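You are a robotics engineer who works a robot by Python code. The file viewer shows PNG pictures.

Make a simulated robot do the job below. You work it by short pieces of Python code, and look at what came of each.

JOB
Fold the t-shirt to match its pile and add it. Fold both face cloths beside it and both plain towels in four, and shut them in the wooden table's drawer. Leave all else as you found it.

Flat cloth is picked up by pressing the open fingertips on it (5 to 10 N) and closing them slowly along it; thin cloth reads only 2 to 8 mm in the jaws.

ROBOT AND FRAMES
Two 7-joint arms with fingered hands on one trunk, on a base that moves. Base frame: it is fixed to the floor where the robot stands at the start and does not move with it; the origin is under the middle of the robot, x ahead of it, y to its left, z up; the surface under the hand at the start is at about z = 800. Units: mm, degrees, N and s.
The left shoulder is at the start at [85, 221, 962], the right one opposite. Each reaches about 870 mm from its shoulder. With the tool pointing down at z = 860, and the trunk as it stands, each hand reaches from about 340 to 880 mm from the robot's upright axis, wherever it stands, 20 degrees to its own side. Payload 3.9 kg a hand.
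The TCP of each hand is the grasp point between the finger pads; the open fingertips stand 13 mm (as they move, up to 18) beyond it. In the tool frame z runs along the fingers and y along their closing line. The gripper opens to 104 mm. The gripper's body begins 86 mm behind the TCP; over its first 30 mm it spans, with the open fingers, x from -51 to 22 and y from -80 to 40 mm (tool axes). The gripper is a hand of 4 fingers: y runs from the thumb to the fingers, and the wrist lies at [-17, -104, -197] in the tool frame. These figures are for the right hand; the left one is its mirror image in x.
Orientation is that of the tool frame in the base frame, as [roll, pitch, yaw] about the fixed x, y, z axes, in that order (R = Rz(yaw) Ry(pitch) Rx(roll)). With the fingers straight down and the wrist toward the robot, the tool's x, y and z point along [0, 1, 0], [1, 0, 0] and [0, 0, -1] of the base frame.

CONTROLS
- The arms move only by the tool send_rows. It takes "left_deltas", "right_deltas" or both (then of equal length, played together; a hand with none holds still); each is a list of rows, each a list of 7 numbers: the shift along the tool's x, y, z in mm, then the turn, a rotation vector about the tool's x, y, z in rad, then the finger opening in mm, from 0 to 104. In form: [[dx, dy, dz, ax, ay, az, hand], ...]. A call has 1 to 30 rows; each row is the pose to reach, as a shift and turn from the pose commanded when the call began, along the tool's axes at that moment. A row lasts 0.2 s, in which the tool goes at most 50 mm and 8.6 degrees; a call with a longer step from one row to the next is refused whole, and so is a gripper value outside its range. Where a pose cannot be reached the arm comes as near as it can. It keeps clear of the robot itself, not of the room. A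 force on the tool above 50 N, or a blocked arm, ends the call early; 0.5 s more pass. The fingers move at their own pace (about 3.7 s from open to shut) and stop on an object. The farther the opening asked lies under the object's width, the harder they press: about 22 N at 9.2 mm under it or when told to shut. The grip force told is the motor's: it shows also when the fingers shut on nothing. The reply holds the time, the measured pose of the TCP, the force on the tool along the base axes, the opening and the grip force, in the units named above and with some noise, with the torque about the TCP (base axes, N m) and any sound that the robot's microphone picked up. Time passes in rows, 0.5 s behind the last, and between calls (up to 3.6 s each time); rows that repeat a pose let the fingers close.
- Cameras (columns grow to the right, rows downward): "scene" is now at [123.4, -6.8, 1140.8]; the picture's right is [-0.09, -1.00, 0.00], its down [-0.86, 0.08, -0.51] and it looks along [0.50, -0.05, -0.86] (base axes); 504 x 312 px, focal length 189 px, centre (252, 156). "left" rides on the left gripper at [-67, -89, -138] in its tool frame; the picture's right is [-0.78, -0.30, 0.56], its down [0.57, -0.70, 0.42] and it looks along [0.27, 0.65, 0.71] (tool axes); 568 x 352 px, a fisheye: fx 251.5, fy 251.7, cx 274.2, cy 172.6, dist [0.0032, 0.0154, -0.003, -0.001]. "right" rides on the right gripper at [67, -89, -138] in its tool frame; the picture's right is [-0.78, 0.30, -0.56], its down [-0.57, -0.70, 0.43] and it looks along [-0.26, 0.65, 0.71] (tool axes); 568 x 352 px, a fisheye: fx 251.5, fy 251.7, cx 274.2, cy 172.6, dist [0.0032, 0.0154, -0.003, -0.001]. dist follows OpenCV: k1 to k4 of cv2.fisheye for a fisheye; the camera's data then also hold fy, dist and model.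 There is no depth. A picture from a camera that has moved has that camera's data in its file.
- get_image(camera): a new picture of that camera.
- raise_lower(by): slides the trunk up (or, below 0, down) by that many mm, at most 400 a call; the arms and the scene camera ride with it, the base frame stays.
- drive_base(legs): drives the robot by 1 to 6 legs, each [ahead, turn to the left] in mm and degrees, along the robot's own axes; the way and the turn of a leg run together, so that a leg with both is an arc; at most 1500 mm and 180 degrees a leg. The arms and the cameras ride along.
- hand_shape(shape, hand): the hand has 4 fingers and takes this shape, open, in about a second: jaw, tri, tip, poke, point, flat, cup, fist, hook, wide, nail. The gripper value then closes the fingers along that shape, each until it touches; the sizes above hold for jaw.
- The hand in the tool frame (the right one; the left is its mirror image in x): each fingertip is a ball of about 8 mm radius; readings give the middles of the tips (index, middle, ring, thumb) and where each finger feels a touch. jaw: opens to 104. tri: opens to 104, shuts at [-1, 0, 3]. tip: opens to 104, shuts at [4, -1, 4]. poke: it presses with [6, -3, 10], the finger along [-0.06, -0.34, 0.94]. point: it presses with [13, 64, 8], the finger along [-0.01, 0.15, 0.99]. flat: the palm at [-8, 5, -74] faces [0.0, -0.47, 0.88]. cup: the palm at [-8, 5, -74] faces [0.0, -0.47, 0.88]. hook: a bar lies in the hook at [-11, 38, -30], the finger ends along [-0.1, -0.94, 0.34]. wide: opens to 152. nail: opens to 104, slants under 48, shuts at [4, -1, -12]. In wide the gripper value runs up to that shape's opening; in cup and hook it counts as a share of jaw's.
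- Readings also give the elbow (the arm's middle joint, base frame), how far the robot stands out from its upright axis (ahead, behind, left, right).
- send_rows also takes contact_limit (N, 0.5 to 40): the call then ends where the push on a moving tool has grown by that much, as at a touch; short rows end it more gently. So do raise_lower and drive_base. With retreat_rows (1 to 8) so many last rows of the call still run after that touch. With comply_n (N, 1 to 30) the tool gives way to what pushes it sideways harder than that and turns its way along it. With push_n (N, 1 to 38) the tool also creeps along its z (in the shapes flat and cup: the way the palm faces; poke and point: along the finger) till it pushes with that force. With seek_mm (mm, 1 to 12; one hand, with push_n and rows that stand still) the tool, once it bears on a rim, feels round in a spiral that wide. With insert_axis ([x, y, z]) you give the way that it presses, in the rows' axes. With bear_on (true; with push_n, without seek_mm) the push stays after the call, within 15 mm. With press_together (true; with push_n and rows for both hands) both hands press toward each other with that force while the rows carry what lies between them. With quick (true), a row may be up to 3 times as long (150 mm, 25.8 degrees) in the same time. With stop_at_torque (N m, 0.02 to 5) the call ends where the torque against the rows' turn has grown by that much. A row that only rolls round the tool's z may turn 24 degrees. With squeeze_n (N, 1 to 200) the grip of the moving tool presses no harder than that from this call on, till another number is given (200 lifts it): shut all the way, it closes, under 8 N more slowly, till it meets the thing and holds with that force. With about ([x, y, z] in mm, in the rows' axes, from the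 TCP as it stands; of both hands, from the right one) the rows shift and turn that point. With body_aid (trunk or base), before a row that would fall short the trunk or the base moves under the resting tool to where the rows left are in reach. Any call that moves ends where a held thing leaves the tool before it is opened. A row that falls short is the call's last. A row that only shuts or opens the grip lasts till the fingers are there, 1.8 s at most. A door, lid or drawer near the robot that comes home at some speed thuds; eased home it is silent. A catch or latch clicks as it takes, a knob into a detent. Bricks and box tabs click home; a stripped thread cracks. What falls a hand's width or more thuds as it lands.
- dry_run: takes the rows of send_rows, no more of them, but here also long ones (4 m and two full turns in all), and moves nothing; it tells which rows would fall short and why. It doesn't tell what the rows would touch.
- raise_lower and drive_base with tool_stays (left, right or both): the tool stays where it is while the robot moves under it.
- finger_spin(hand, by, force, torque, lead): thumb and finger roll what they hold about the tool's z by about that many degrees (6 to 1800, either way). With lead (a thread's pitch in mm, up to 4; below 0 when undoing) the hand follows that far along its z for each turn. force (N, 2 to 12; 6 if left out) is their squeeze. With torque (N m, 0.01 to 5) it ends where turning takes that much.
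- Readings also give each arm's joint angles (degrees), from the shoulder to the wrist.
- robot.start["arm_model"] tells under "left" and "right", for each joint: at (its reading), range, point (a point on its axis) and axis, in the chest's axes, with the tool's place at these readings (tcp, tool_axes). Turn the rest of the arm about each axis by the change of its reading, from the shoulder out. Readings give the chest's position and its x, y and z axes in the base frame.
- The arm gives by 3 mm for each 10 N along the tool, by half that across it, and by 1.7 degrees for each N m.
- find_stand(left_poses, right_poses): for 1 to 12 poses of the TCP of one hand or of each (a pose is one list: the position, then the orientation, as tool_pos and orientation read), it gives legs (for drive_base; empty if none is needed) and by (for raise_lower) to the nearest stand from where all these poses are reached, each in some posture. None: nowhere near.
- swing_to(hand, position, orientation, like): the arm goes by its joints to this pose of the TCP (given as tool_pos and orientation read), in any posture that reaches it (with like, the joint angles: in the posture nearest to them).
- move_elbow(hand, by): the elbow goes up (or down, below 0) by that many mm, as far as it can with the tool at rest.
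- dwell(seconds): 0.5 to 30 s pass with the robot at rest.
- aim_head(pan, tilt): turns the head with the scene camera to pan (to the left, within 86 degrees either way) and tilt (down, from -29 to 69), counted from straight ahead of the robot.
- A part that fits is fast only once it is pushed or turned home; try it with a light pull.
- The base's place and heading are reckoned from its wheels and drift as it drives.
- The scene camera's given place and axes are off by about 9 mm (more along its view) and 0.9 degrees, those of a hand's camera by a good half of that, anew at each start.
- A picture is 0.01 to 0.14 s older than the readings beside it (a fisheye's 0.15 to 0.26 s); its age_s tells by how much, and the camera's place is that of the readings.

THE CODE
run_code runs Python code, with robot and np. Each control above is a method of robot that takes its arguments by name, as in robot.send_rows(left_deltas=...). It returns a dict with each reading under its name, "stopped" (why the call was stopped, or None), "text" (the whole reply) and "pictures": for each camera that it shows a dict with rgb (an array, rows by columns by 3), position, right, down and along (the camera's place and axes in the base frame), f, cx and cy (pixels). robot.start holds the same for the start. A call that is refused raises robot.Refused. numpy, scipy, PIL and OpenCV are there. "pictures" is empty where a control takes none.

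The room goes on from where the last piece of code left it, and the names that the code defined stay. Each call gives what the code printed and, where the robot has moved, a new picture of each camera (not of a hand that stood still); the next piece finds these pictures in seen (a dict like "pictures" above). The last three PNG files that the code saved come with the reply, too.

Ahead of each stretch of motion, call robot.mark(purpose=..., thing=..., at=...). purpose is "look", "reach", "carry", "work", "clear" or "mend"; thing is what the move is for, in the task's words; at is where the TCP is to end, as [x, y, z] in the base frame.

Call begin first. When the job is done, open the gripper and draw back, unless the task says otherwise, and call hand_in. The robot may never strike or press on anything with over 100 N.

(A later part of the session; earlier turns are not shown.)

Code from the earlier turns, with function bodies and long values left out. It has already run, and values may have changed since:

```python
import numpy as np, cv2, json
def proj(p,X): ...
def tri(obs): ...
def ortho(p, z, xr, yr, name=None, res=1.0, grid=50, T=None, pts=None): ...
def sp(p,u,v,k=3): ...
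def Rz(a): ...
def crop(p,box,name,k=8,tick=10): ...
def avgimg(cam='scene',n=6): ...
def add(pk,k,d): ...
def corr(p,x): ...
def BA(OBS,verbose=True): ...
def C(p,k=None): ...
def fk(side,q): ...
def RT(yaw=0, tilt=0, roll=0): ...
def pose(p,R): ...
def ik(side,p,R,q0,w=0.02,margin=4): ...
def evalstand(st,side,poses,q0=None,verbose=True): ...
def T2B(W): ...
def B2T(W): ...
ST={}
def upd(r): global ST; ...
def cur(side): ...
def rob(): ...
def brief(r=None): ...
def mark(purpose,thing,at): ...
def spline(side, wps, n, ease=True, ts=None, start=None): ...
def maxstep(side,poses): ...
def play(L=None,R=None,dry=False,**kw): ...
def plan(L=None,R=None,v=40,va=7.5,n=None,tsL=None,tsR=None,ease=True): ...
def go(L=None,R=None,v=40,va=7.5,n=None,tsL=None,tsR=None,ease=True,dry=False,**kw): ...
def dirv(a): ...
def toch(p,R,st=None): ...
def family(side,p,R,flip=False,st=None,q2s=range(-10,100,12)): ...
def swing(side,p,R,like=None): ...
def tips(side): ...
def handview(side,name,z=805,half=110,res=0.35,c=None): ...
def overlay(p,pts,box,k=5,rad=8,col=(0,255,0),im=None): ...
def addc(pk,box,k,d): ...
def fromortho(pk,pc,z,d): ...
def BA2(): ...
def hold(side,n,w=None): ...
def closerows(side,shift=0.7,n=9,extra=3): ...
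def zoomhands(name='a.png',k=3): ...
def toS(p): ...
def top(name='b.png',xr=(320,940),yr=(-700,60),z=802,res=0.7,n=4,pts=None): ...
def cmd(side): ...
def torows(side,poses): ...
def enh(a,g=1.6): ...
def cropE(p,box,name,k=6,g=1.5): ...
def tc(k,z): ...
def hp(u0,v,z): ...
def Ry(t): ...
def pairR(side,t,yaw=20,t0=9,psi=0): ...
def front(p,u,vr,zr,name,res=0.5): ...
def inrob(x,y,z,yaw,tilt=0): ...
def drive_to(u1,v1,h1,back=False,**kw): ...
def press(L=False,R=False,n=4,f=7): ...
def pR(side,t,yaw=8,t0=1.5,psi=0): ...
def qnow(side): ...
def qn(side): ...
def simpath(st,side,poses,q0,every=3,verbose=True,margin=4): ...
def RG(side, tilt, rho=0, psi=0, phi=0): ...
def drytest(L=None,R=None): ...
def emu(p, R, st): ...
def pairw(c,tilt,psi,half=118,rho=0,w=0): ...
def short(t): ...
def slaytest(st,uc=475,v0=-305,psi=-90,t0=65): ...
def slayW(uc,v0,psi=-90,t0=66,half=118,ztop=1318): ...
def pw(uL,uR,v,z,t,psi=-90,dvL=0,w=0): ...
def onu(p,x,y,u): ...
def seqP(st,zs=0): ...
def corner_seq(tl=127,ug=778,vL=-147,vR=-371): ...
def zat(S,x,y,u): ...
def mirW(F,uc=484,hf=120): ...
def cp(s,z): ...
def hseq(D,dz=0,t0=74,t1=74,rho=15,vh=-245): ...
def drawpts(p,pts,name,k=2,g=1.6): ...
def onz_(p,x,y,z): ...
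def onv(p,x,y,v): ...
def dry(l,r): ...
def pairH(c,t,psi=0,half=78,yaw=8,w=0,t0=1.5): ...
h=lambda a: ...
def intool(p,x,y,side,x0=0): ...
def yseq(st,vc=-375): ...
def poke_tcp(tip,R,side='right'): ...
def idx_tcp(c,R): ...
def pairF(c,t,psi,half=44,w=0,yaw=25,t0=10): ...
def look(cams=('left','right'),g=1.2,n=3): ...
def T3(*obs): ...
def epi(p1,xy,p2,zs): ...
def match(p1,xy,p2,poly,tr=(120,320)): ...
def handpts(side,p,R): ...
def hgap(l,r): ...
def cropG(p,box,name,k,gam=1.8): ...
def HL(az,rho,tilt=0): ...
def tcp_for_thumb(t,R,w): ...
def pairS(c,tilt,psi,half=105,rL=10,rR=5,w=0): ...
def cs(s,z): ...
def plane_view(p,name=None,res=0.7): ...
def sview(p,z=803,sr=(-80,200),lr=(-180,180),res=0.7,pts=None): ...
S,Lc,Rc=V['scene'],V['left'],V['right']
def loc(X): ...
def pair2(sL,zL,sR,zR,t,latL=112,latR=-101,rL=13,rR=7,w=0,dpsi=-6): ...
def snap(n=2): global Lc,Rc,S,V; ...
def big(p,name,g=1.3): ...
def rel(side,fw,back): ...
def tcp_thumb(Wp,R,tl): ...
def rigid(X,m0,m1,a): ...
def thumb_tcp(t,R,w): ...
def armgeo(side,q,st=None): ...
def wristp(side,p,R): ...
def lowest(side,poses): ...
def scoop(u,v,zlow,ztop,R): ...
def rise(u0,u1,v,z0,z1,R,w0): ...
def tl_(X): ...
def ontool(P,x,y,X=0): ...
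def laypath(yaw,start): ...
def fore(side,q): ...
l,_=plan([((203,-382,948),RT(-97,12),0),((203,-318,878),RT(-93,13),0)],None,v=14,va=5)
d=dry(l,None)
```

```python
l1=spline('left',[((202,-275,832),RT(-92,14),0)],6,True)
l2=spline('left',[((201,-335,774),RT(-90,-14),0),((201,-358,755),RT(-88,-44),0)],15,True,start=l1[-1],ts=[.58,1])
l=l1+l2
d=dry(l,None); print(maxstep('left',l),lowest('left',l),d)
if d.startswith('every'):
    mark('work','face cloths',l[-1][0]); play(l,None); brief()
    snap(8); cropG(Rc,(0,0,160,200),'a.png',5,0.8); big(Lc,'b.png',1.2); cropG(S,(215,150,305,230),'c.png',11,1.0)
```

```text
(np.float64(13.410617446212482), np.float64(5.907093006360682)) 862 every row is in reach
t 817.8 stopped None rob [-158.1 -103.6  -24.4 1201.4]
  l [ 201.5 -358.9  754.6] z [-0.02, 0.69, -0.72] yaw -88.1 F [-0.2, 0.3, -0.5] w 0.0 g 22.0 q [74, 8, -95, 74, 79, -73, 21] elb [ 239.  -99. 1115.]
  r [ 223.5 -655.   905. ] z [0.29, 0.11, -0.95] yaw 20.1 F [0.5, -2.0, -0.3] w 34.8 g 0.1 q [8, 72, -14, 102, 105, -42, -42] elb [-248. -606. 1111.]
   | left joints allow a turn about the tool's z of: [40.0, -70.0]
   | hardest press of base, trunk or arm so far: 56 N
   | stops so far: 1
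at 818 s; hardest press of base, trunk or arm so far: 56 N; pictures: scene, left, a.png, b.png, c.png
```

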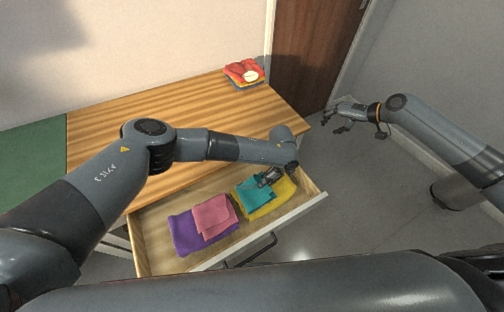

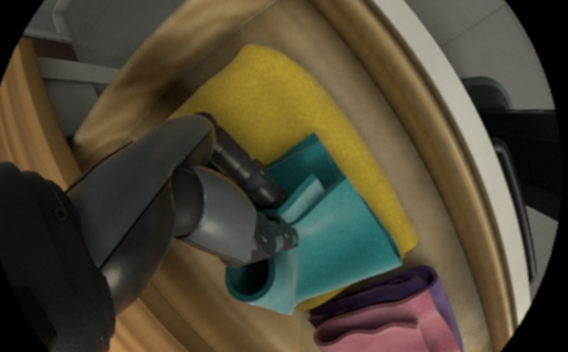

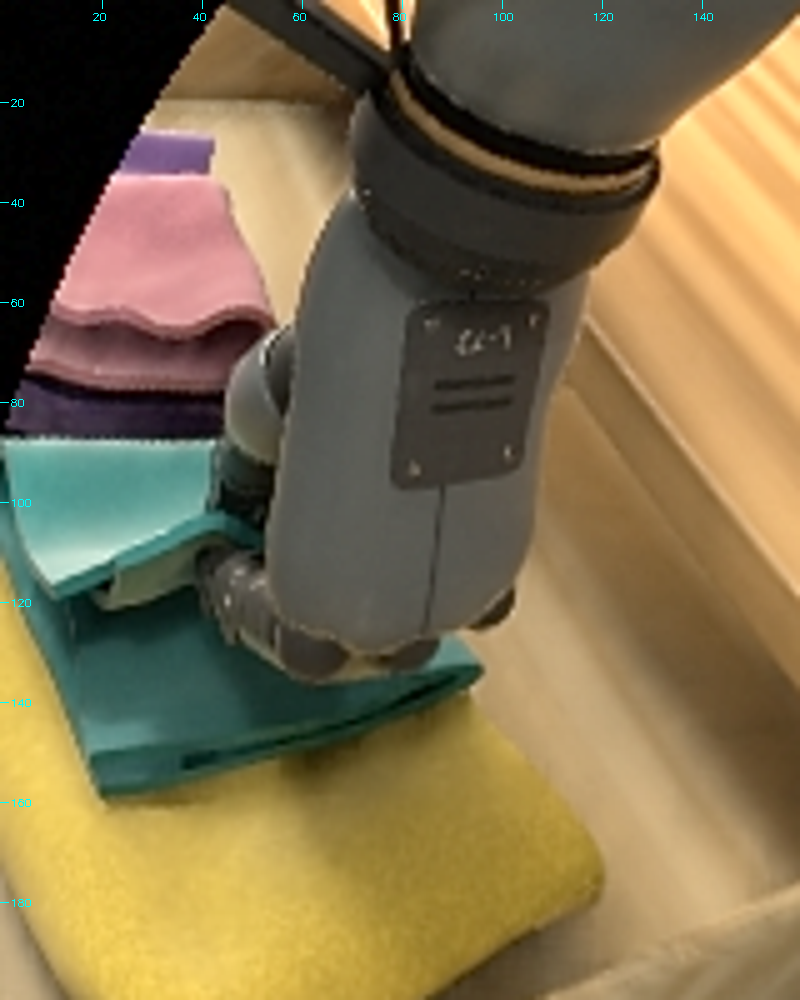

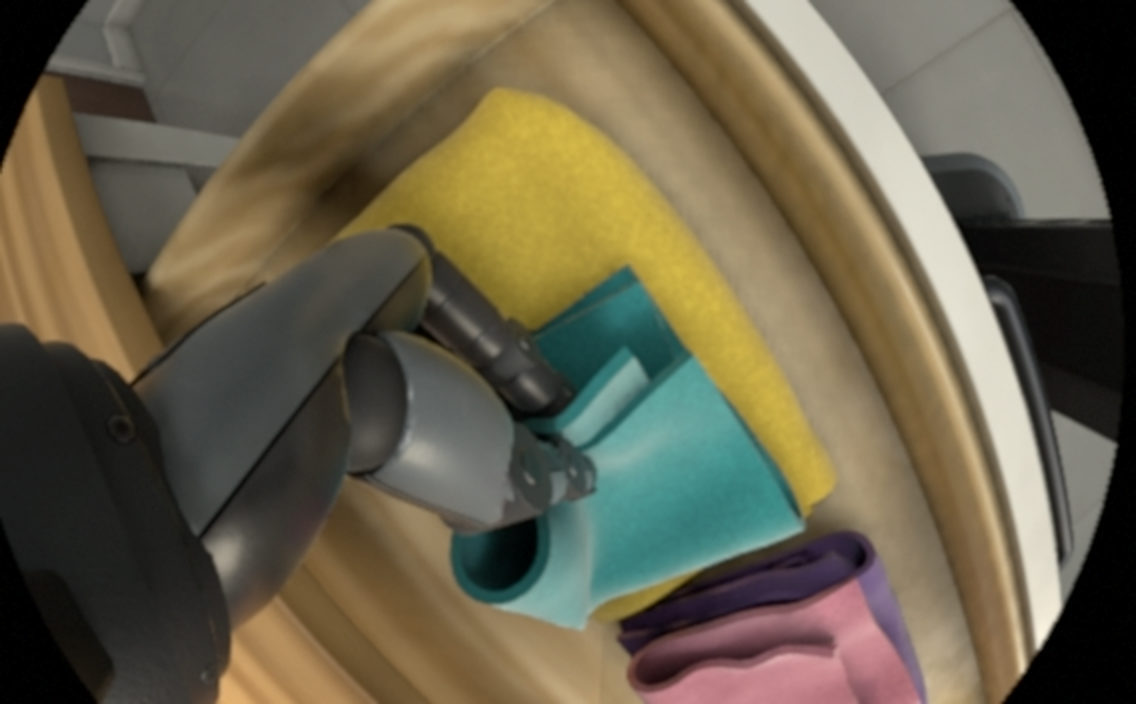

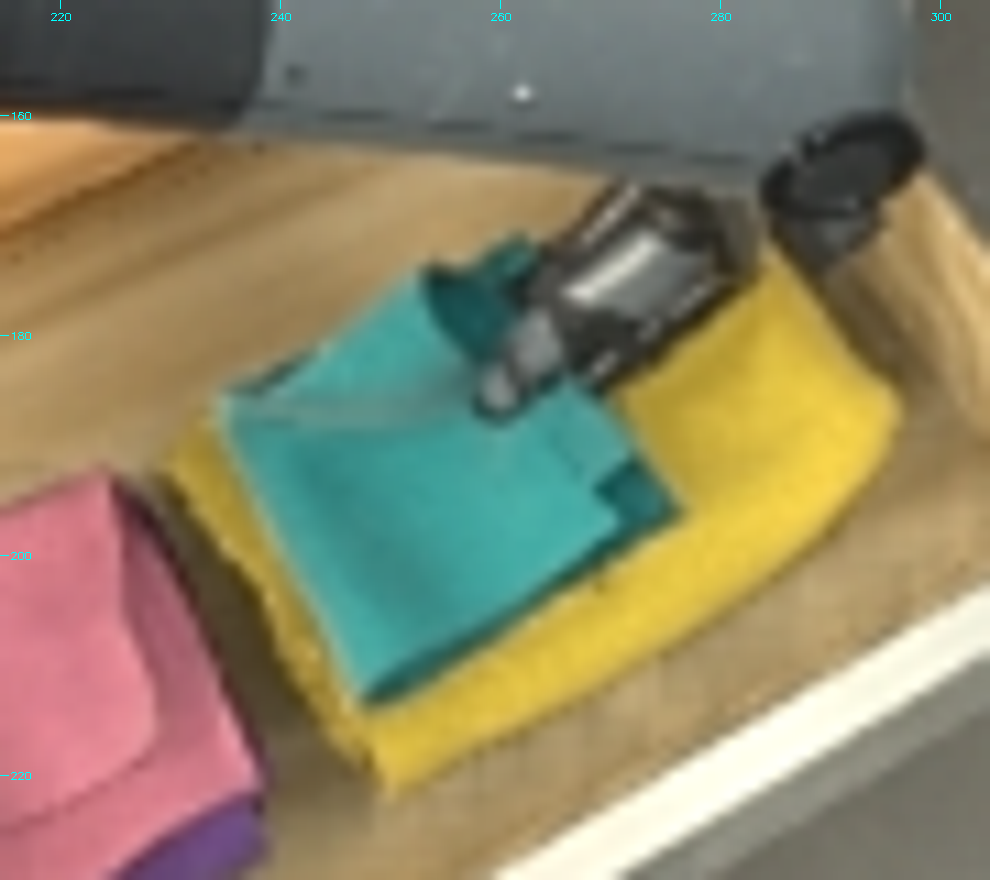

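```python
print('outer top',T3((Lc,346,178),(S,270.5,196.7),(Rc,10.5,118)))
print('inner top',T3((Lc,314,174),(S,272.3,191.5),(Rc,20.5,121)))
print('outer low',T3((Lc,314.5,133),(S,277,196.5),(Rc,20.5,159)))
print('fold near',T3((Lc,402,264),(S,247.5,213)))
print('fold far',T3((Lc,292,314),(S,234.5,186.5)))
print('tube top end',T3((Lc,236,292),(S,253,174.5)))
for v in (-370,-378):
    a=spline('left',[((201,v,754),RT(-88,-44),0),((201,v-5,760),RT(-88,-43),32),((201,v-38,769),RT(-89,-36),36),((201,v-52,830),RT(-90,-10),40)],16,False)
    print(v,dry(a,None),simpath(rob(),'left',a,ST['left_joint angles'],verbose=False), max(np.linalg.norm(wristp('left',p,R)-[12,63,1227]) for p,R,_ in a))
```

```text
outer top (array([ 147., -360.,  758.]), [2.8, 0.9, 3.7])
inner top (array([ 160., -374.,  763.]), [1.1, 1.4, 1.7])
outer low (array([ 150., -394.,  717.]), [2.9, 2.5, 5.2])
fold near (array([ 143., -262.,  731.]), [0.4, 0.4])
fold far (array([ 256., -268.,  733.]), [3.0, 3.0])
tube top end (array([ 240., -340.,  791.]), [1.6, 1.6])
-370 every row is in reach (np.float64(0.01389218278322784), np.float64(4.590772706164557), array([ 70.9,  25.6, -88.9,  99.9,  56.2, -50.5,  32.4])) 595.7579233574402
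-378 every row is in reach (np.float64(0.01622471684185055), np.float64(5.282677129023483), array([ 71.3,  24.1, -88.7,  98.1,  56.8, -50.5,  31.9])) 602.0953437658105
at 818 s; hardest press of base, trunk or arm so far: 56 N; pictures: scene
```

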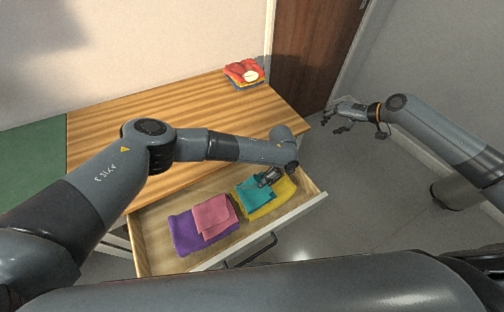

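```python
v=-368
a0=spline('left',[((201,v,753),RT(-88,-45),0)],2,False)
a1=spline('left',[((201,v-6,759),RT(-88,-44),32)],7,False,start=a0[-1])
a2=spline('left',[((201,v-39,768),RT(-89,-37),36),((201,v-54,835),RT(-90,-10),40)],12,True,start=a1[-1])
a=a0+a1+a2
d=dry(a,None); print(maxstep('left',a),lowest('left',a),d)
if d.startswith('every'):
    mark('clear','face cloths',a[-1][0]); play(a,None); brief()
    snap(8); cropG(Rc,(0,20,160,200),'a.png',5,0.8); big(Lc,'b.png',1.2); cropG(S,(215,150,305,230),'c.png',11,1.0)
```

```text
(np.float64(12.821192535607524), np.float64(3.704646281058967)) 859 every row is in reach
t 822.6 stopped None rob [-158.1 -103.6  -24.4 1201.8]
  l [ 200.8 -421.4  834.9] z [-0.0, 0.18, -0.98] yaw -90.0 F [-0.4, 0.0, -0.6] w 38.5 g 0.0 q [72, 26, -89, 101, 56, -51, 33] elb [ 283.  -19. 1134.]
  r [ 223.7 -654.5  905.2] z [0.29, 0.11, -0.95] yaw 20.1 F [0.3, -1.9, -0.1] w 34.8 g 0.2 q [8, 72, -14, 102, 105, -42, -42] elb [-248. -605. 1111.]
   | left joints allow a turn about the tool's z of: [90.0, -130.0]
   | hardest press of base, trunk or arm so far: 56 N
   | stops so far: 1
at 823 s; hardest press of base, trunk or arm so far: 56 N; pictures: scene, left, a.png, b.png, c.png
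```

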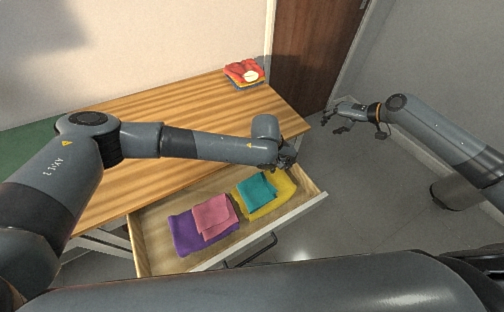

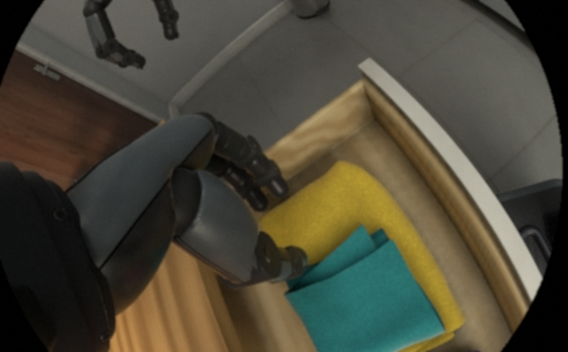

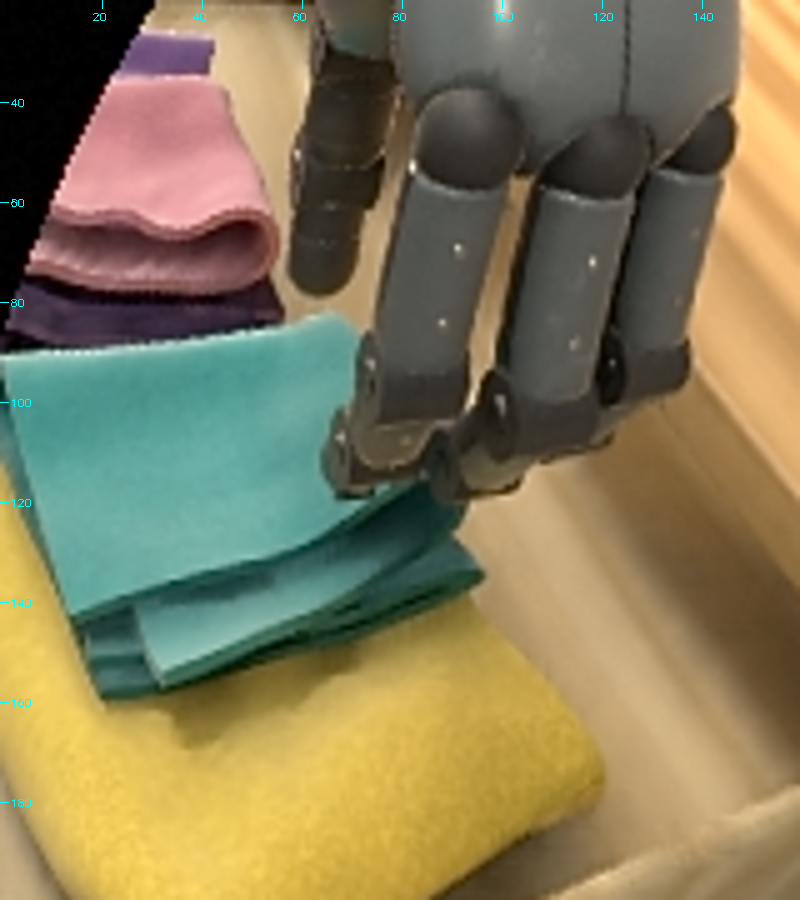

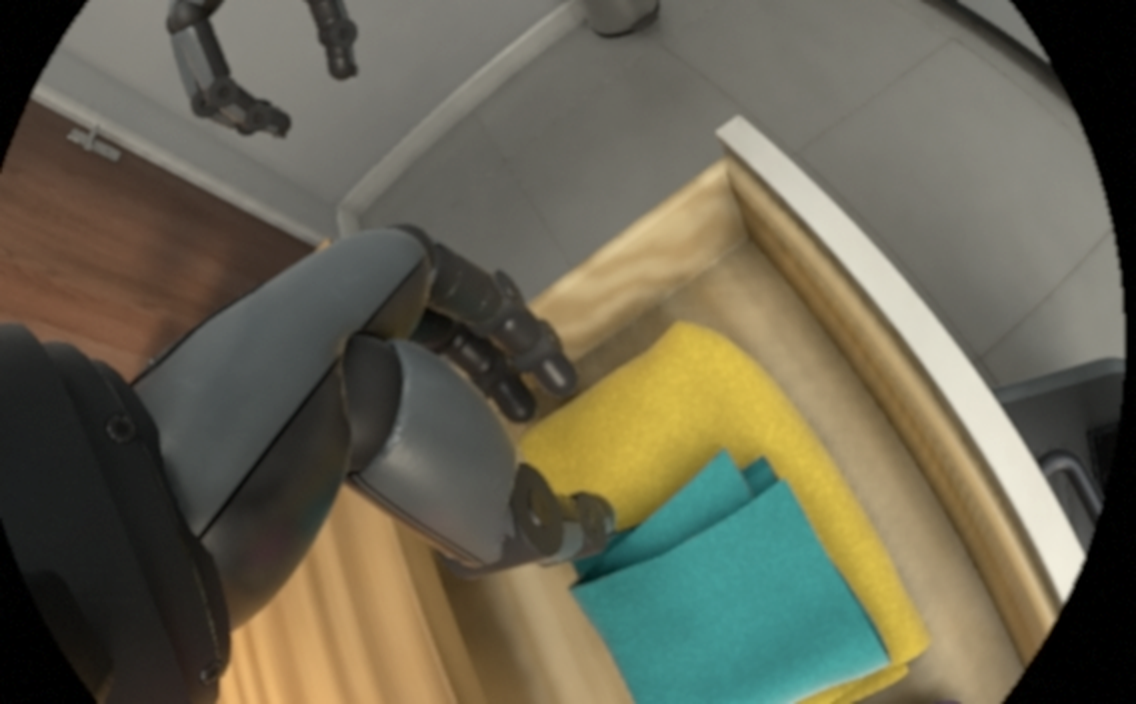

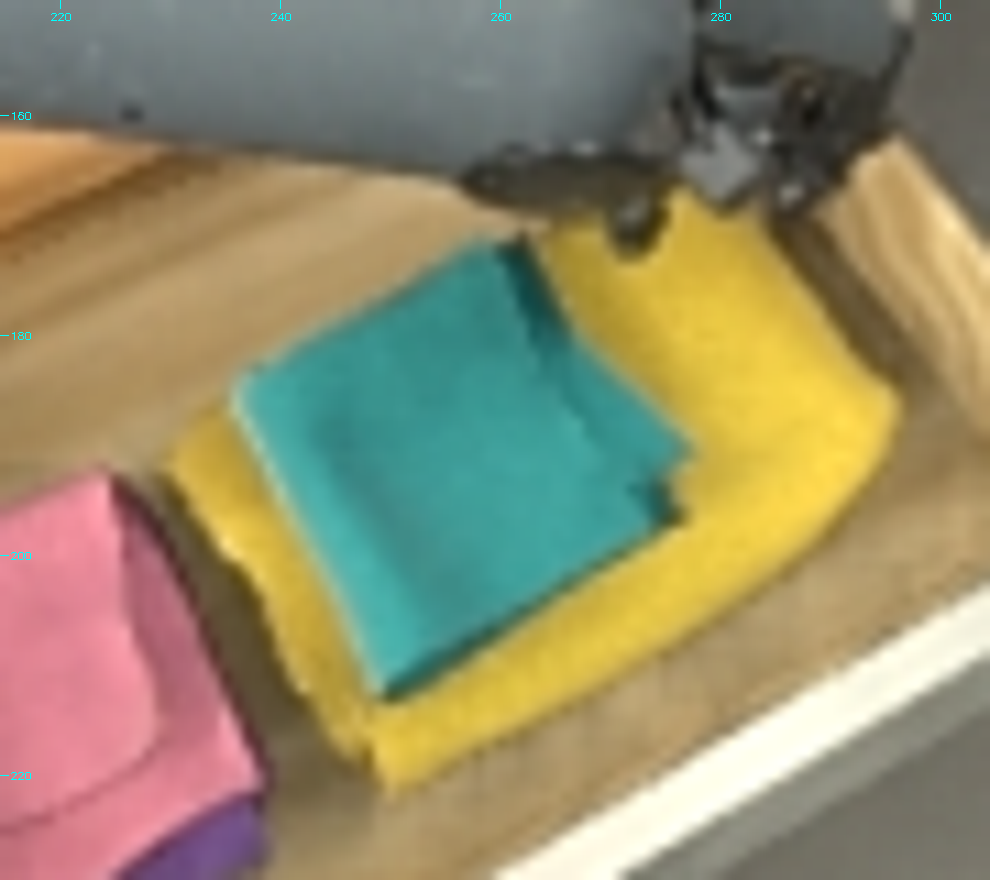

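```python
print('outer top',T3((Lc,392,240),(S,275,196.3),(Rc,14.5,142)))
print('inner top',T3((Lc,362,226),(S,278,190.5),(Rc,32,156)))
print('fold near',T3((Lc,444,331),(S,249.5,212)))
print('tube top end',T3((Lc,287,294),(S,259.3,172)))
print('fold far top',T3((Rc,66,83),(S,237,184.5)))
# pink crest
print('pink tube',T3((Rc,48,60),(S,223,194)),T3((Rc,41,35),(S,196,207)))
big(Rc,'a.png',1.3); cropG(S,(110,130,340,290),'b.png',5,0.8)
```

```text
outer top (array([ 147., -380.,  737.]), [4.4, 1.9, 4.3])
inner top (array([ 164., -407.,  730.]), [2.2, 2.1, 4.2])
fold near (array([ 143., -270.,  730.]), [0.8, 0.8])
tube top end (array([ 259., -380.,  751.]), [0.4, 0.4])
fold far top (array([ 264., -281.,  738.]), [4.0, 4.0])
pink tube (array([ 249., -215.,  746.]), [1.7, 1.7]) (array([ 256., -111.,  743.]), [4.5, 4.5])
at 823 s; hardest press of base, trunk or arm so far: 56 N; pictures: a.png, b.png
```

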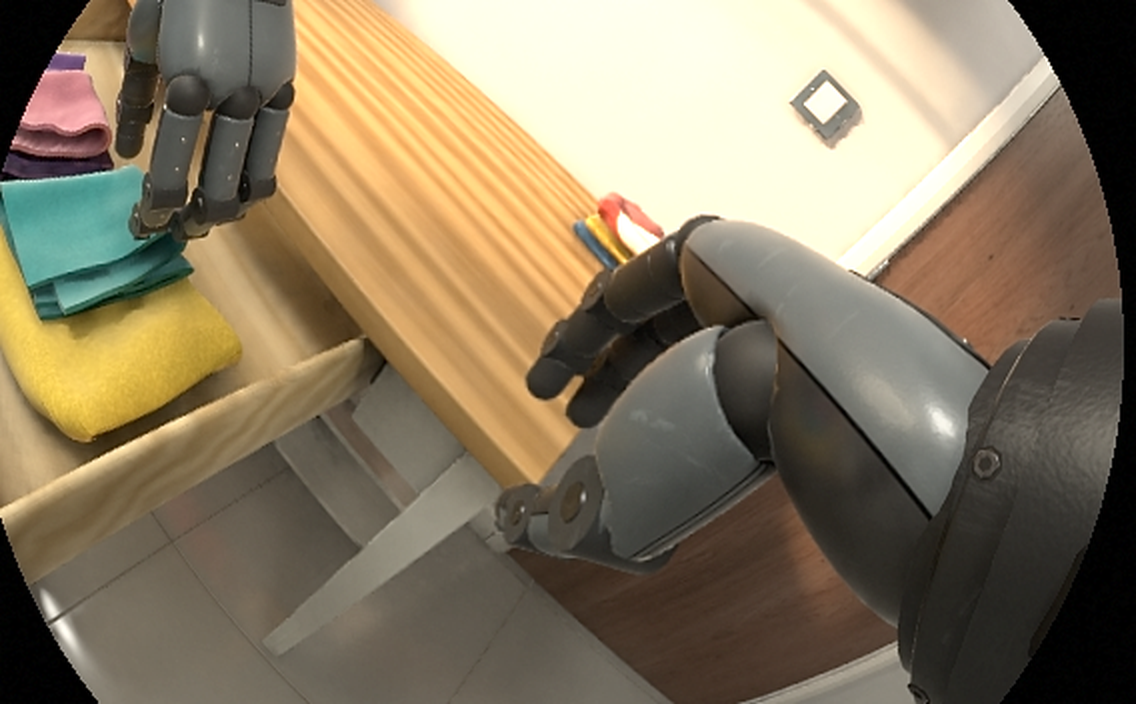

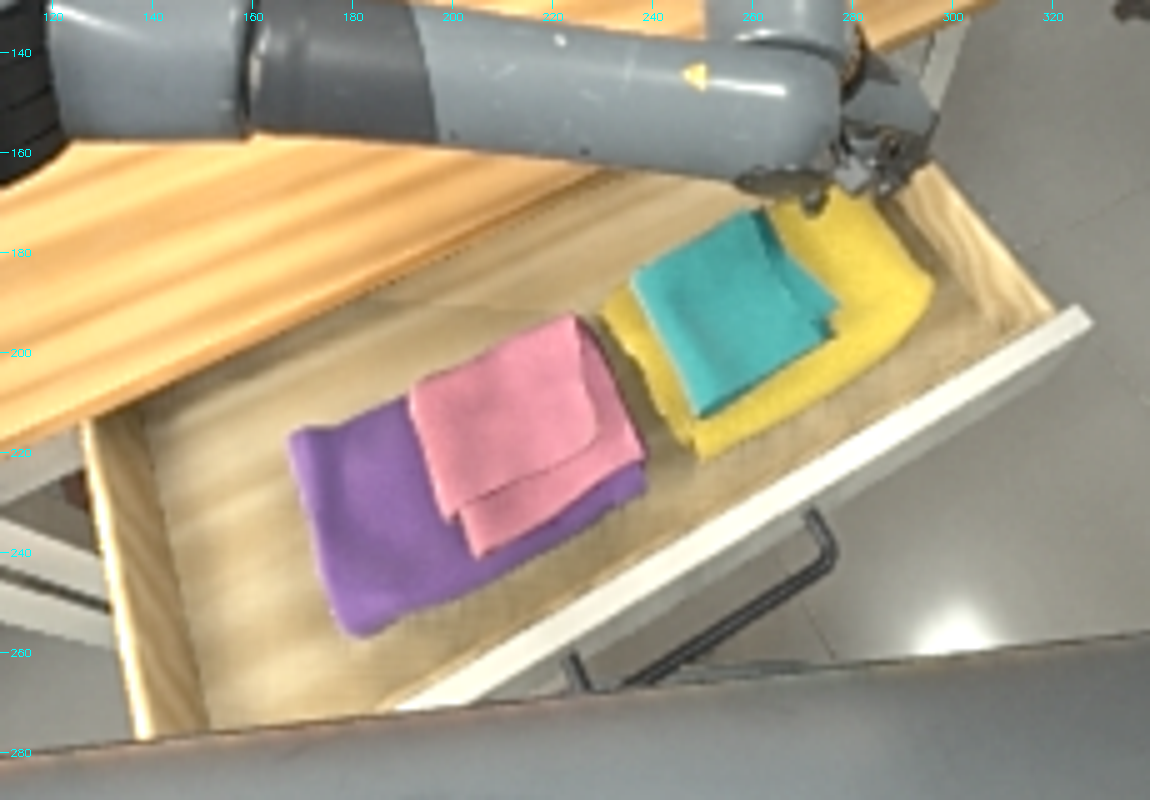

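```python
for xy in [(275.5,241.5),(255,254.5),(236,266),(271.5,232),(223.5,260.5)]: print(xy,onz_(S,*xy,729).round())
print('panel',onz_(S,327.5,193.5,767).round(),onz_(S,205,270.5,767).round())
print('handle by left cam',T3((Lc,531,229),(S,273.5,236.5)))
Rg=RG('right',74,15); print(Rg.round(2))
r1,=[spline('right',[((60,-620,880),RG('right',40,18),40),((-30,-420,790),RG('right',66,18),48),((-22,-255,730),Rg,52)],22,True)]
r2=spline('right',[((18,-245,727),Rg,50)],4,True,start=r1[-1])
r3=spline('right',[((323,-245,727),Rg,30)],14,True,start=r2[-1])
print(maxstep('right',r1),dry(None,r1+r2+r3))
print(simpath(rob(),'right',r1+r2+r3,ST['right_joint angles'],every=4))
```

```text
(275.5, 241.5) [  15. -296.  729.]
(255, 254.5) [  16. -217.  729.]
(236, 266) [  18. -150.  729.]
(271.5, 232) [  47. -301.  729.]
(223.5, 260.5) [  51. -123.  729.]
panel [  51. -543.  767.] [ 49. -68. 767.]
handle by left cam (array([  27., -300.,  741.]), [4.4, 4.4])
[[-0.2  0.3  0.9]
 [ 1.   0.   0.3]
 [ 0.1  1.  -0.3]]
(np.float64(39.996133999649174), np.float64(5.223617558826543)) every row is in reach
r 3 [ 140. -646.  898.] err 0.0 0.0 q [-19.  65.  11. 108. 119. -42. -56.] elb [-333. -559. 1088.] wr [ -30. -725. 1019.]
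r 7 [  49. -612.  875.] err 0.0 0.0 q [-36.  43.  25. 110. 132. -52. -73.] elb [-396. -456. 1035.] wr [-150. -689.  940.]
r 11 [ -16. -499.  823.] err 0.0 0.0 q [ -46.   21.   23.  109.  139.  -69. -100.] elb [-410. -334. 1008.] wr [-225. -576.  834.]
r 15 [ -30. -376.  773.] err 0.0 0.0 q [ -50.    7.   13.  100.  138.  -82. -121.] elb [-388. -260.  998.] wr [-238. -450.  743.]
r 19 [ -25. -284.  740.] err 0.0 0.0 q [ -51.   -1.    6.   92.  135.  -88. -135.] elb [-365. -223.  994.] wr [-233. -353.  695.]
r 23 [  -2. -250.  728.] err 0.0 0.0 q [ -48.   -5.    3.   87.  132.  -88. -140.] elb [-347. -213.  985.] wr [-209. -317.  679.]
r 27 [  46. -245.  727.] err 0.0 0.0 q [ -44.   -7.    2.   87.  130.  -83. -140.] elb [-326. -214.  972.] wr [-161. -312.  678.]
r 31 [ 142. -245.  727.] err 0.0 0.0 q [ -33.  -11.    0.   84.  126.  -74. -139.] elb [-275. -225.  946.] wr [ -65. -312.  678.]
r 35 [ 252. -245.  727.] err 0.0 0.0 q [ -16.  -15.    3.   72.  124.  -67. -140.] elb [-198. -250.  924.] wr [  45. -312.  678.]
r 39 [ 323. -245.  727.] err 0.0 0.0 q [  -1.  -16.    8.   58.  125.  -65. -144.] elb [-134. -275.  923.] wr [ 116. -312.  678.]
(np.float64(0.017948693815369936), np.float64(7.5022723120816615), array([  -1.5,  -16.3,    7.8,   57.9,  124.5,  -64.8, -144. ]))
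at 823 s; hardest press of base, trunk or arm so far: 56 N; pictures: scene
```

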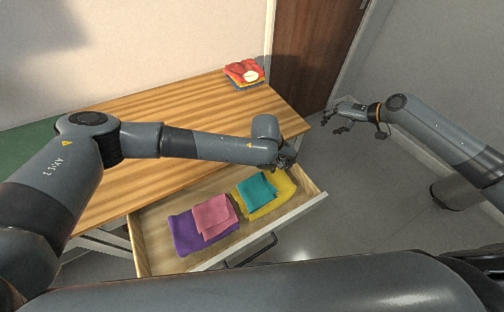

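```python
Rg=RG('right',72,14)
N=22
r1=spline('right',[((95,-640,885),RG('right',38,18),28),((15,-520,812),RG('right',58,17),18),((8,-395,728),RG('right',69,15),10),((20,-357,706),Rg,8)],N,True)
l1=spline('left',[((235,-350,905),RT(-80,2),44),((375,-70,975),RT(-50,16),50)],N,True)
r3=spline('right',[((345,-357,706),Rg,8)],14,True,start=r1[-1])
print(maxstep('right',r1),maxstep('left',l1),dry(l1,r1),'|',dry(None,r1+r3),min(hgap(l1,r1)))
print(simpath(rob(),'right',r1+r3,ST['right_joint angles'],every=4))
print(simpath(rob(),'left',l1,ST['left_joint angles'],every=6))
print([p.round().tolist() for p,_,_ in r1[8::2]])
```

```text
(np.float64(34.4375025387107), np.float64(5.166483934385695)) (np.float64(24.78737242306924), np.float64(3.049474685537742)) every row is in reach | every row is in reach 205
r 3 [ 158. -651.  900.] err 0.0 0.0 q [-14.  67.   7. 106. 118. -41. -53.] elb [-318. -570. 1090.] wr [ -11. -729. 1023.]
r 7 [  81. -633.  879.] err 0.0 0.0 q [-30.  48.  22. 107. 131. -50. -69.] elb [-374. -486. 1036.] wr [-117. -710.  949.]
r 11 [  19. -539.  824.] err 0.0 0.0 q [-40.  25.  22. 106. 138. -64. -95.] elb [-394. -371.  996.] wr [-191. -613.  843.]
r 15 [   9. -448.  763.] err 0.0 0.0 q [ -41.   12.   16.   97.  138.  -75. -115.] elb [-371. -308.  974.] wr [-202. -518.  748.]
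r 19 [  11. -379.  718.] err 0.0 0.0 q [ -38.    4.   13.   85.  137.  -84. -128.] elb [-342. -280.  959.] wr [-199. -444.  683.]
r 23 [  50. -357.  706.] err 0.0 0.0 q [ -34.    1.   11.   80.  135.  -83. -132.] elb [-315. -278.  945.] wr [-160. -421.  664.]
r 27 [ 152. -357.  706.] err 0.0 0.0 q [ -22.   -2.    9.   76.  131.  -74. -132.] elb [-259. -293.  923.] wr [ -58. -421.  664.]
r 31 [ 270. -357.  706.] err 0.0 0.0 q [  -4.   -5.   10.   61.  129.  -68. -135.] elb [-170. -323.  912.] wr [  60. -421.  664.]
r 35 [ 345. -357.  706.] err 0.0 0.0 q [  14.   -5.   16.   40.  129.  -69. -142.] elb [ -88. -356.  928.] wr [ 135. -421.  664.]
(np.float64(0.033512386399927346), np.float64(6.8154467796458675), array([  13.9,   -5.1,   16.3,   40.3,  128.6,  -68.7, -141.8]))
l 5 [ 230. -359.  900.] err 0.0 0.0 q [ 65.  47. -84. 122.  43. -49.  45.] elb [ 294.   90. 1145.] wr [ 230. -252. 1095.]
l 11 [ 287. -245.  947.] err 0.0 0.0 q [ 54.  75. -76. 140.  32. -44.  55.] elb [ 250.  227. 1185.] wr [ 250. -119. 1128.]
l 17 [ 348. -123.  972.] err 0.0 0.0 q [ 108.  104. -143.  140.   -1.  -18.   87.] elb [ 163.  293. 1301.] wr [ 276.    7. 1139.]
l 21 [375. -70. 975.] err 0.0 0.0 q [ 106.  115. -143.  138.    1.  -13.   81.] elb [ 115.  321. 1284.] wr [ 289.   59. 1135.]
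(np.float64(0.6454007725641518), np.float64(33.7184990136637), array([ 105.8,  115.4, -143. ,  138.4,    1. ,  -12.8,   80.7]))
[[62.0, -617.0, 869.0], [29.0, -567.0, 840.0], [14.0, -515.0, 809.0], [11.0, -470.0, 778.0], [9.0, -428.0, 749.0], [8.0, -393.0, 727.0], [16.0, -367.0, 711.0]]
at 823 s; hardest press of base, trunk or arm so far: 56 N; pictures: scene
```

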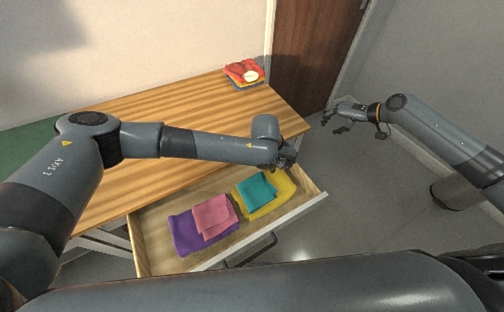

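```python
Rg=RG('right',66,14)
r1=spline('right',[((95,-640,885),RG('right',36,18),28),((15,-520,812),RG('right',54,17),18),((8,-395,726),RG('right',63,15),10),((22,-357,702),Rg,8)],N,True)
l1=spline('left',[((245,-365,900),RT(-82,2),44),((440,-150,955),RT(-58,14),50)],N,True)
r3=spline('right',[((347,-357,702),Rg,8)],14,True,start=r1[-1])
d=dry(l1,r1); print(d,'|',dry(None,r1+r3),min(hgap(l1,r1)))
print(simpath(rob(),'right',r1+r3,ST['right_joint angles'],every=12))
print(simpath(rob(),'left',l1,ST['left_joint angles'],every=8))
if d.startswith('every'):
    mark('reach',"wooden table's drawer",r1[-1][0]); play(l1,r1); brief(); print(tips('right'))
    snap(3); big(Rc,'a.png',1.3); big(S,'b.png',1.1)
```

```text
every row is in reach | every row is in reach 204
r 11 [  18. -536.  822.] err 0.0 0.0 q [-41.  27.  21. 109. 136. -60. -93.] elb [-402. -373. 1004.] wr [-190. -610.  852.]
r 23 [  52. -357.  702.] err 0.0 0.0 q [ -37.    2.    8.   86.  133.  -75. -129.] elb [-330. -274.  953.] wr [-161. -421.  683.]
r 35 [ 347. -357.  702.] err 0.0 0.0 q [   8.   -6.   11.   52.  126.  -58. -134.] elb [-113. -342.  920.] wr [ 134. -421.  683.]
(np.float64(0.016819124959489173), np.float64(6.6595445493164505), array([   8.1,   -5.5,   10.7,   52.5,  125.7,  -58.3, -134.2]))
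l 7 [ 261. -345.  910.] err 0.0 0.0 q [ 64.  52. -82. 123.  43. -46.  44.] elb [ 291.  116. 1152.] wr [ 256. -229. 1100.]
l 15 [ 375. -218.  950.] err 0.0 0.0 q [ 55.  81. -75. 130.  41. -31.  46.] elb [ 239.  243. 1205.] wr [ 330.  -86. 1124.]
l 21 [ 440. -150.  955.] err 0.0 0.0 q [ 52.  90. -74. 125.  43. -20.  46.] elb [ 209.  274. 1229.] wr [ 375.  -15. 1120.]
(np.float64(0.009008589945394808), np.float64(3.931339550667971), array([ 51.5,  90.5, -73.8, 125.4,  42.8, -20. ,  45.9]))
t 827.4 stopped None rob [-158.1 -103.6  -24.4 1201.9]
  l [ 439.7 -148.8  954.1] z [0.13, -0.21, -0.97] yaw -57.8 F [-0.2, -0.2, -0.2] w 48.5 g 0.1 q [50, 91, -72, 126, 42, -20, 47] elb [ 208.  276. 1229.]
  r [  21.8 -355.8  702.1] z [0.88, 0.24, -0.4] yaw 0.6 F [1.0, -2.2, -0.6] w 7.0 g 0.0 q [-40, 4, 9, 87, 134, -78, -130] elb [-345. -272.  962.]
   | left joints allow a turn about the tool's z of: [0.0, -140.0]
   | right joints allow a turn about the tool's z of: [130.0, -80.0]
   | hardest press of base, trunk or arm so far: 56 N
   | stops so far: 1
[[  28.5 -346.3  712.1]
 [  32.9 -364.8  711.1]
 [  32.9 -384.8  710.5]
 [  19.8 -355.3  689.7]]
at 827 s; hardest press of base, trunk or arm so far: 56 N; pictures: scene, right, left, a.png, b.png
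```

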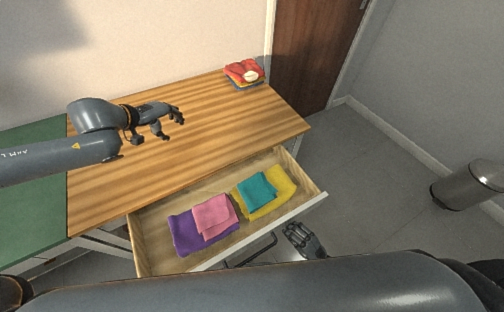

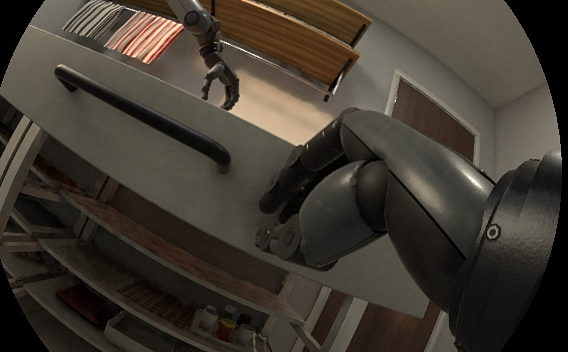

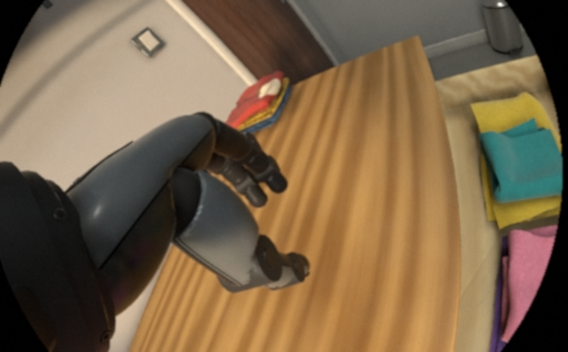

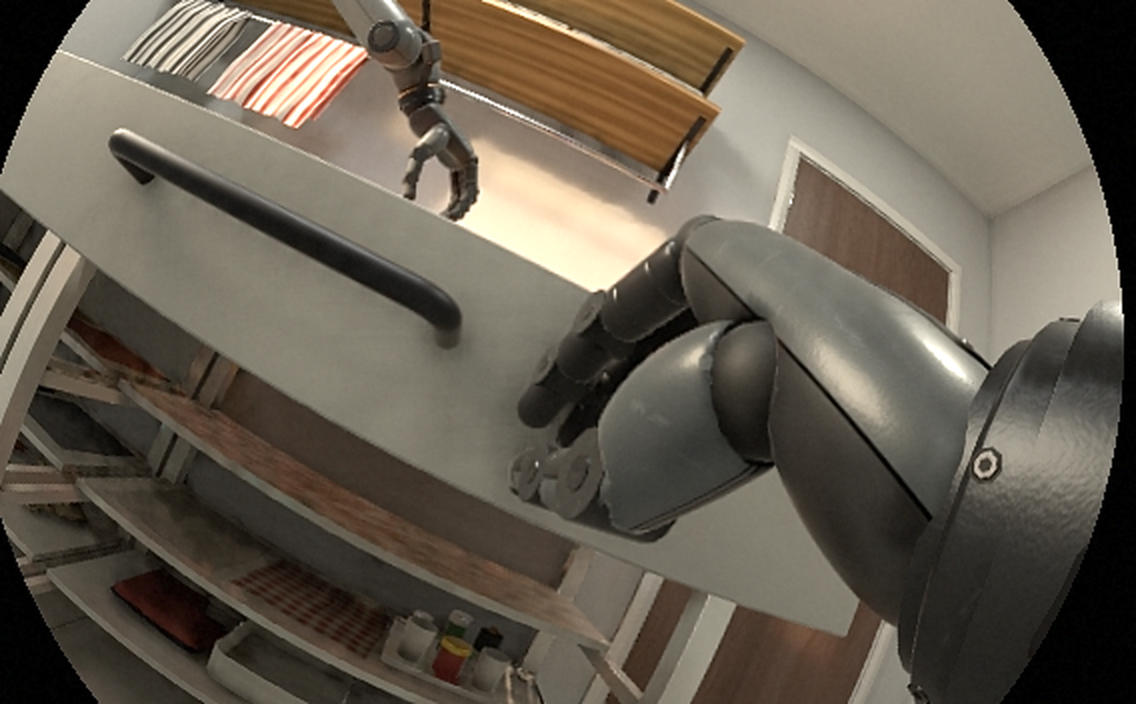

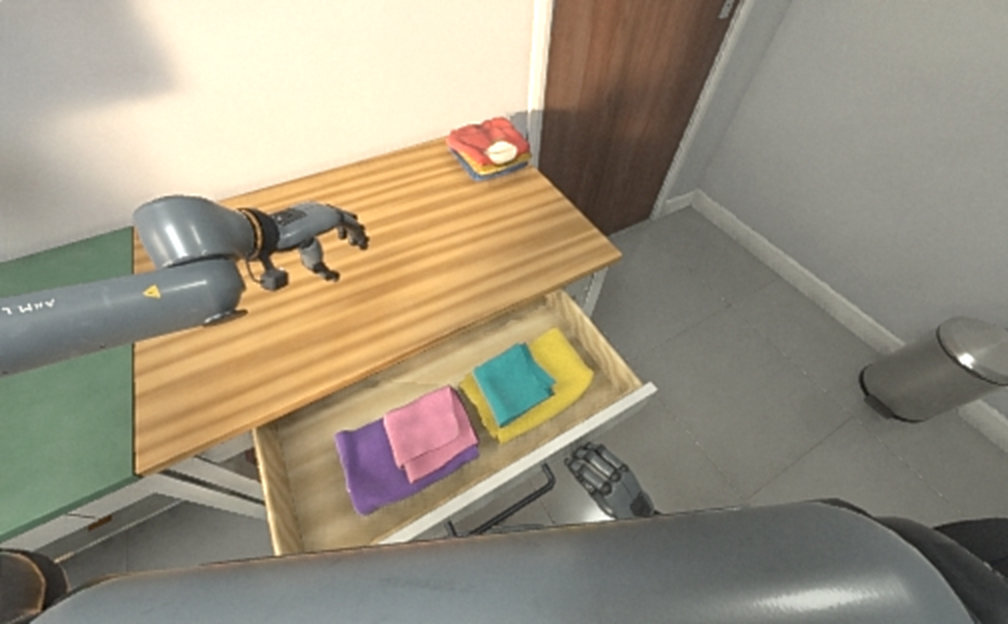

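```python
print(onu(Rc,262,254,50).round(),onu(Rc,230,135,50).round())
us=np.r_[27,32,38,47,60,76,94,112,130,148,164,177,186,190]
r=[(np.array([u,-357,702.]),Rg,8) for u in us]
mark('work',"wooden table's drawer",(335,-357,702))
play(None,r); brief()
snap(4); cropG(S,(110,110,340,270),'a.png',5,0.8); big(Rc,'b.png',1.3)
```

```text
[  50. -362.  679.] [  50. -297.  753.]
t 830.7 stopped None rob [-158.1 -103.6  -24.4 1201.8]
  l [ 439.1 -149.1  954.5] z [0.13, -0.21, -0.97] yaw -57.8 F [-0.4, 0.0, -0.1] w 48.5 g 0.0 q [50, 91, -72, 126, 42, -20, 47] elb [ 208.  275. 1229.]
  r [ 188.9 -358.9  702.2] z [0.89, 0.24, -0.39] yaw -1.6 F [-1.8, -3.7, -1.1] w 8.1 g 0.1 q [-20, 1, 2, 79, 132, -62, -130] elb [-257. -309.  920.]
   | right_touch: [-, -, [-34.9, 12.9, 7.0], -]
   | right joints allow a turn about the tool's z of: [50.0, -360.0]
   | hardest press of base, trunk or arm so far: 56 N
   | stops so far: 1
at 831 s; hardest press of base, trunk or arm so far: 56 N; pictures: scene, right, a.png, b.png
```

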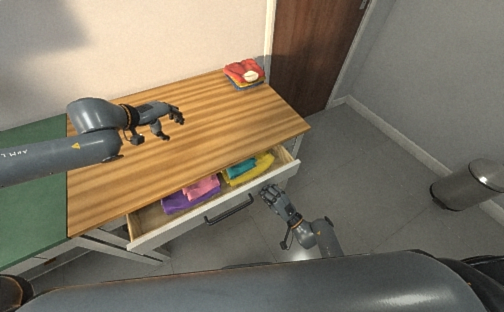

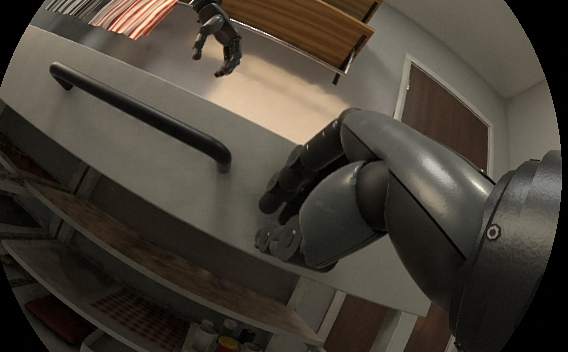

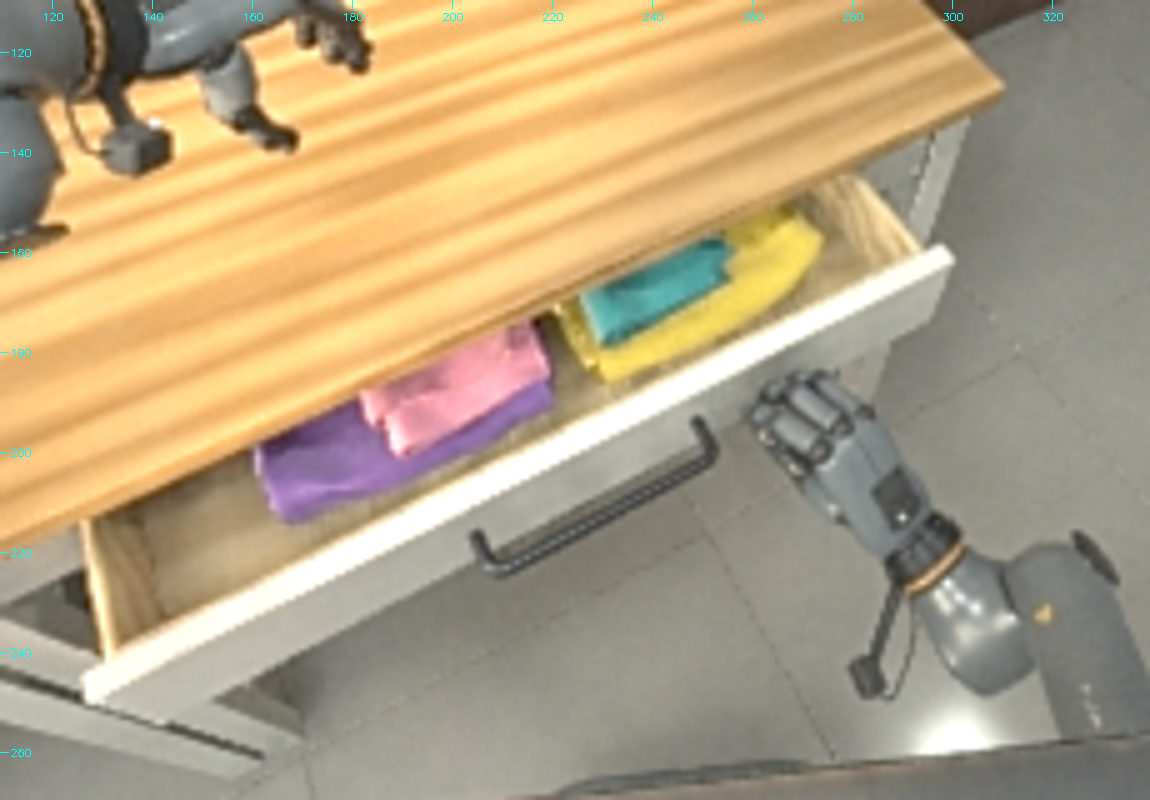

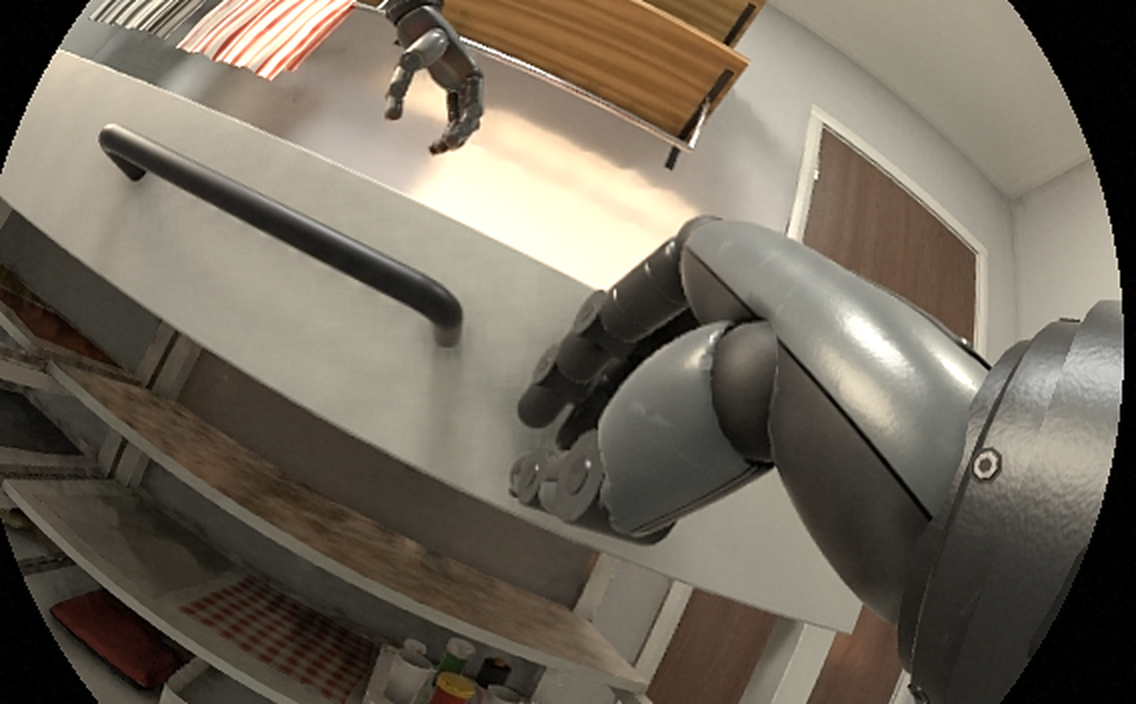

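```python
us=np.r_[195,205,219,235,252,268,282,293,301,306]
play(None,[(np.array([u,-358,702.]),Rg,8) for u in us]); print(cur('right')[0],ST['right_contact_force'])
us=np.arange(309,348,3.)
play(None,[(np.array([u,-358,702.]),Rg,8) for u in us],contact_limit=8); brief()
snap(4); cropG(S,(110,110,340,270),'a.png',5,0.8); big(Rc,'b.png',1.3)
```

```text
[ 306.9 -356.9  701.5] [-1.5, -2.8, -1.2]
STOPPED stopped in row 10 (right hand): the force on the tool changed by as much as was asked; the commanded pose now lies on the row's line, as far along as the tool got
t 835.7 stopped stopped in row 10 (right hand): the force on the tool changed by as much as was asked; the commanded pose now lies on the row's line, as far along as the tool got rob [-158.1 -103.6  -24.4 1201.9]
  l [ 438.7 -149.1  954.6] z [0.13, -0.21, -0.97] yaw -57.8 F [-0.5, 0.0, -0.4] w 48.5 g 0.0 q [50, 91, -72, 126, 42, -20, 47] elb [ 208.  275. 1229.]
  r [ 327.5 -358.3  701.9] z [0.89, 0.24, -0.39] yaw 0.4 F [-2.5, -3.6, -0.1] w 8.1 g 0.0 q [4, -2, 4, 56, 133, -56, -136] elb [-138. -350.  916.]
   | right_touch: [-, -, [-34.5, 11.9, 7.2], -]
   | right joints allow a turn about the tool's z of: [40.0, -360.0]
   | heard: click
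   | hardest press of base, trunk or arm so far: 56 N
   | stops so far: 1
   | stopped in row 10 (right hand): the force on the tool changed by as much as was asked; the commanded pose now lies on the row's line, as far along as the tool got
at 836 s; hardest press of base, trunk or arm so far: 56 N; pictures: scene, right, a.png, b.png
```

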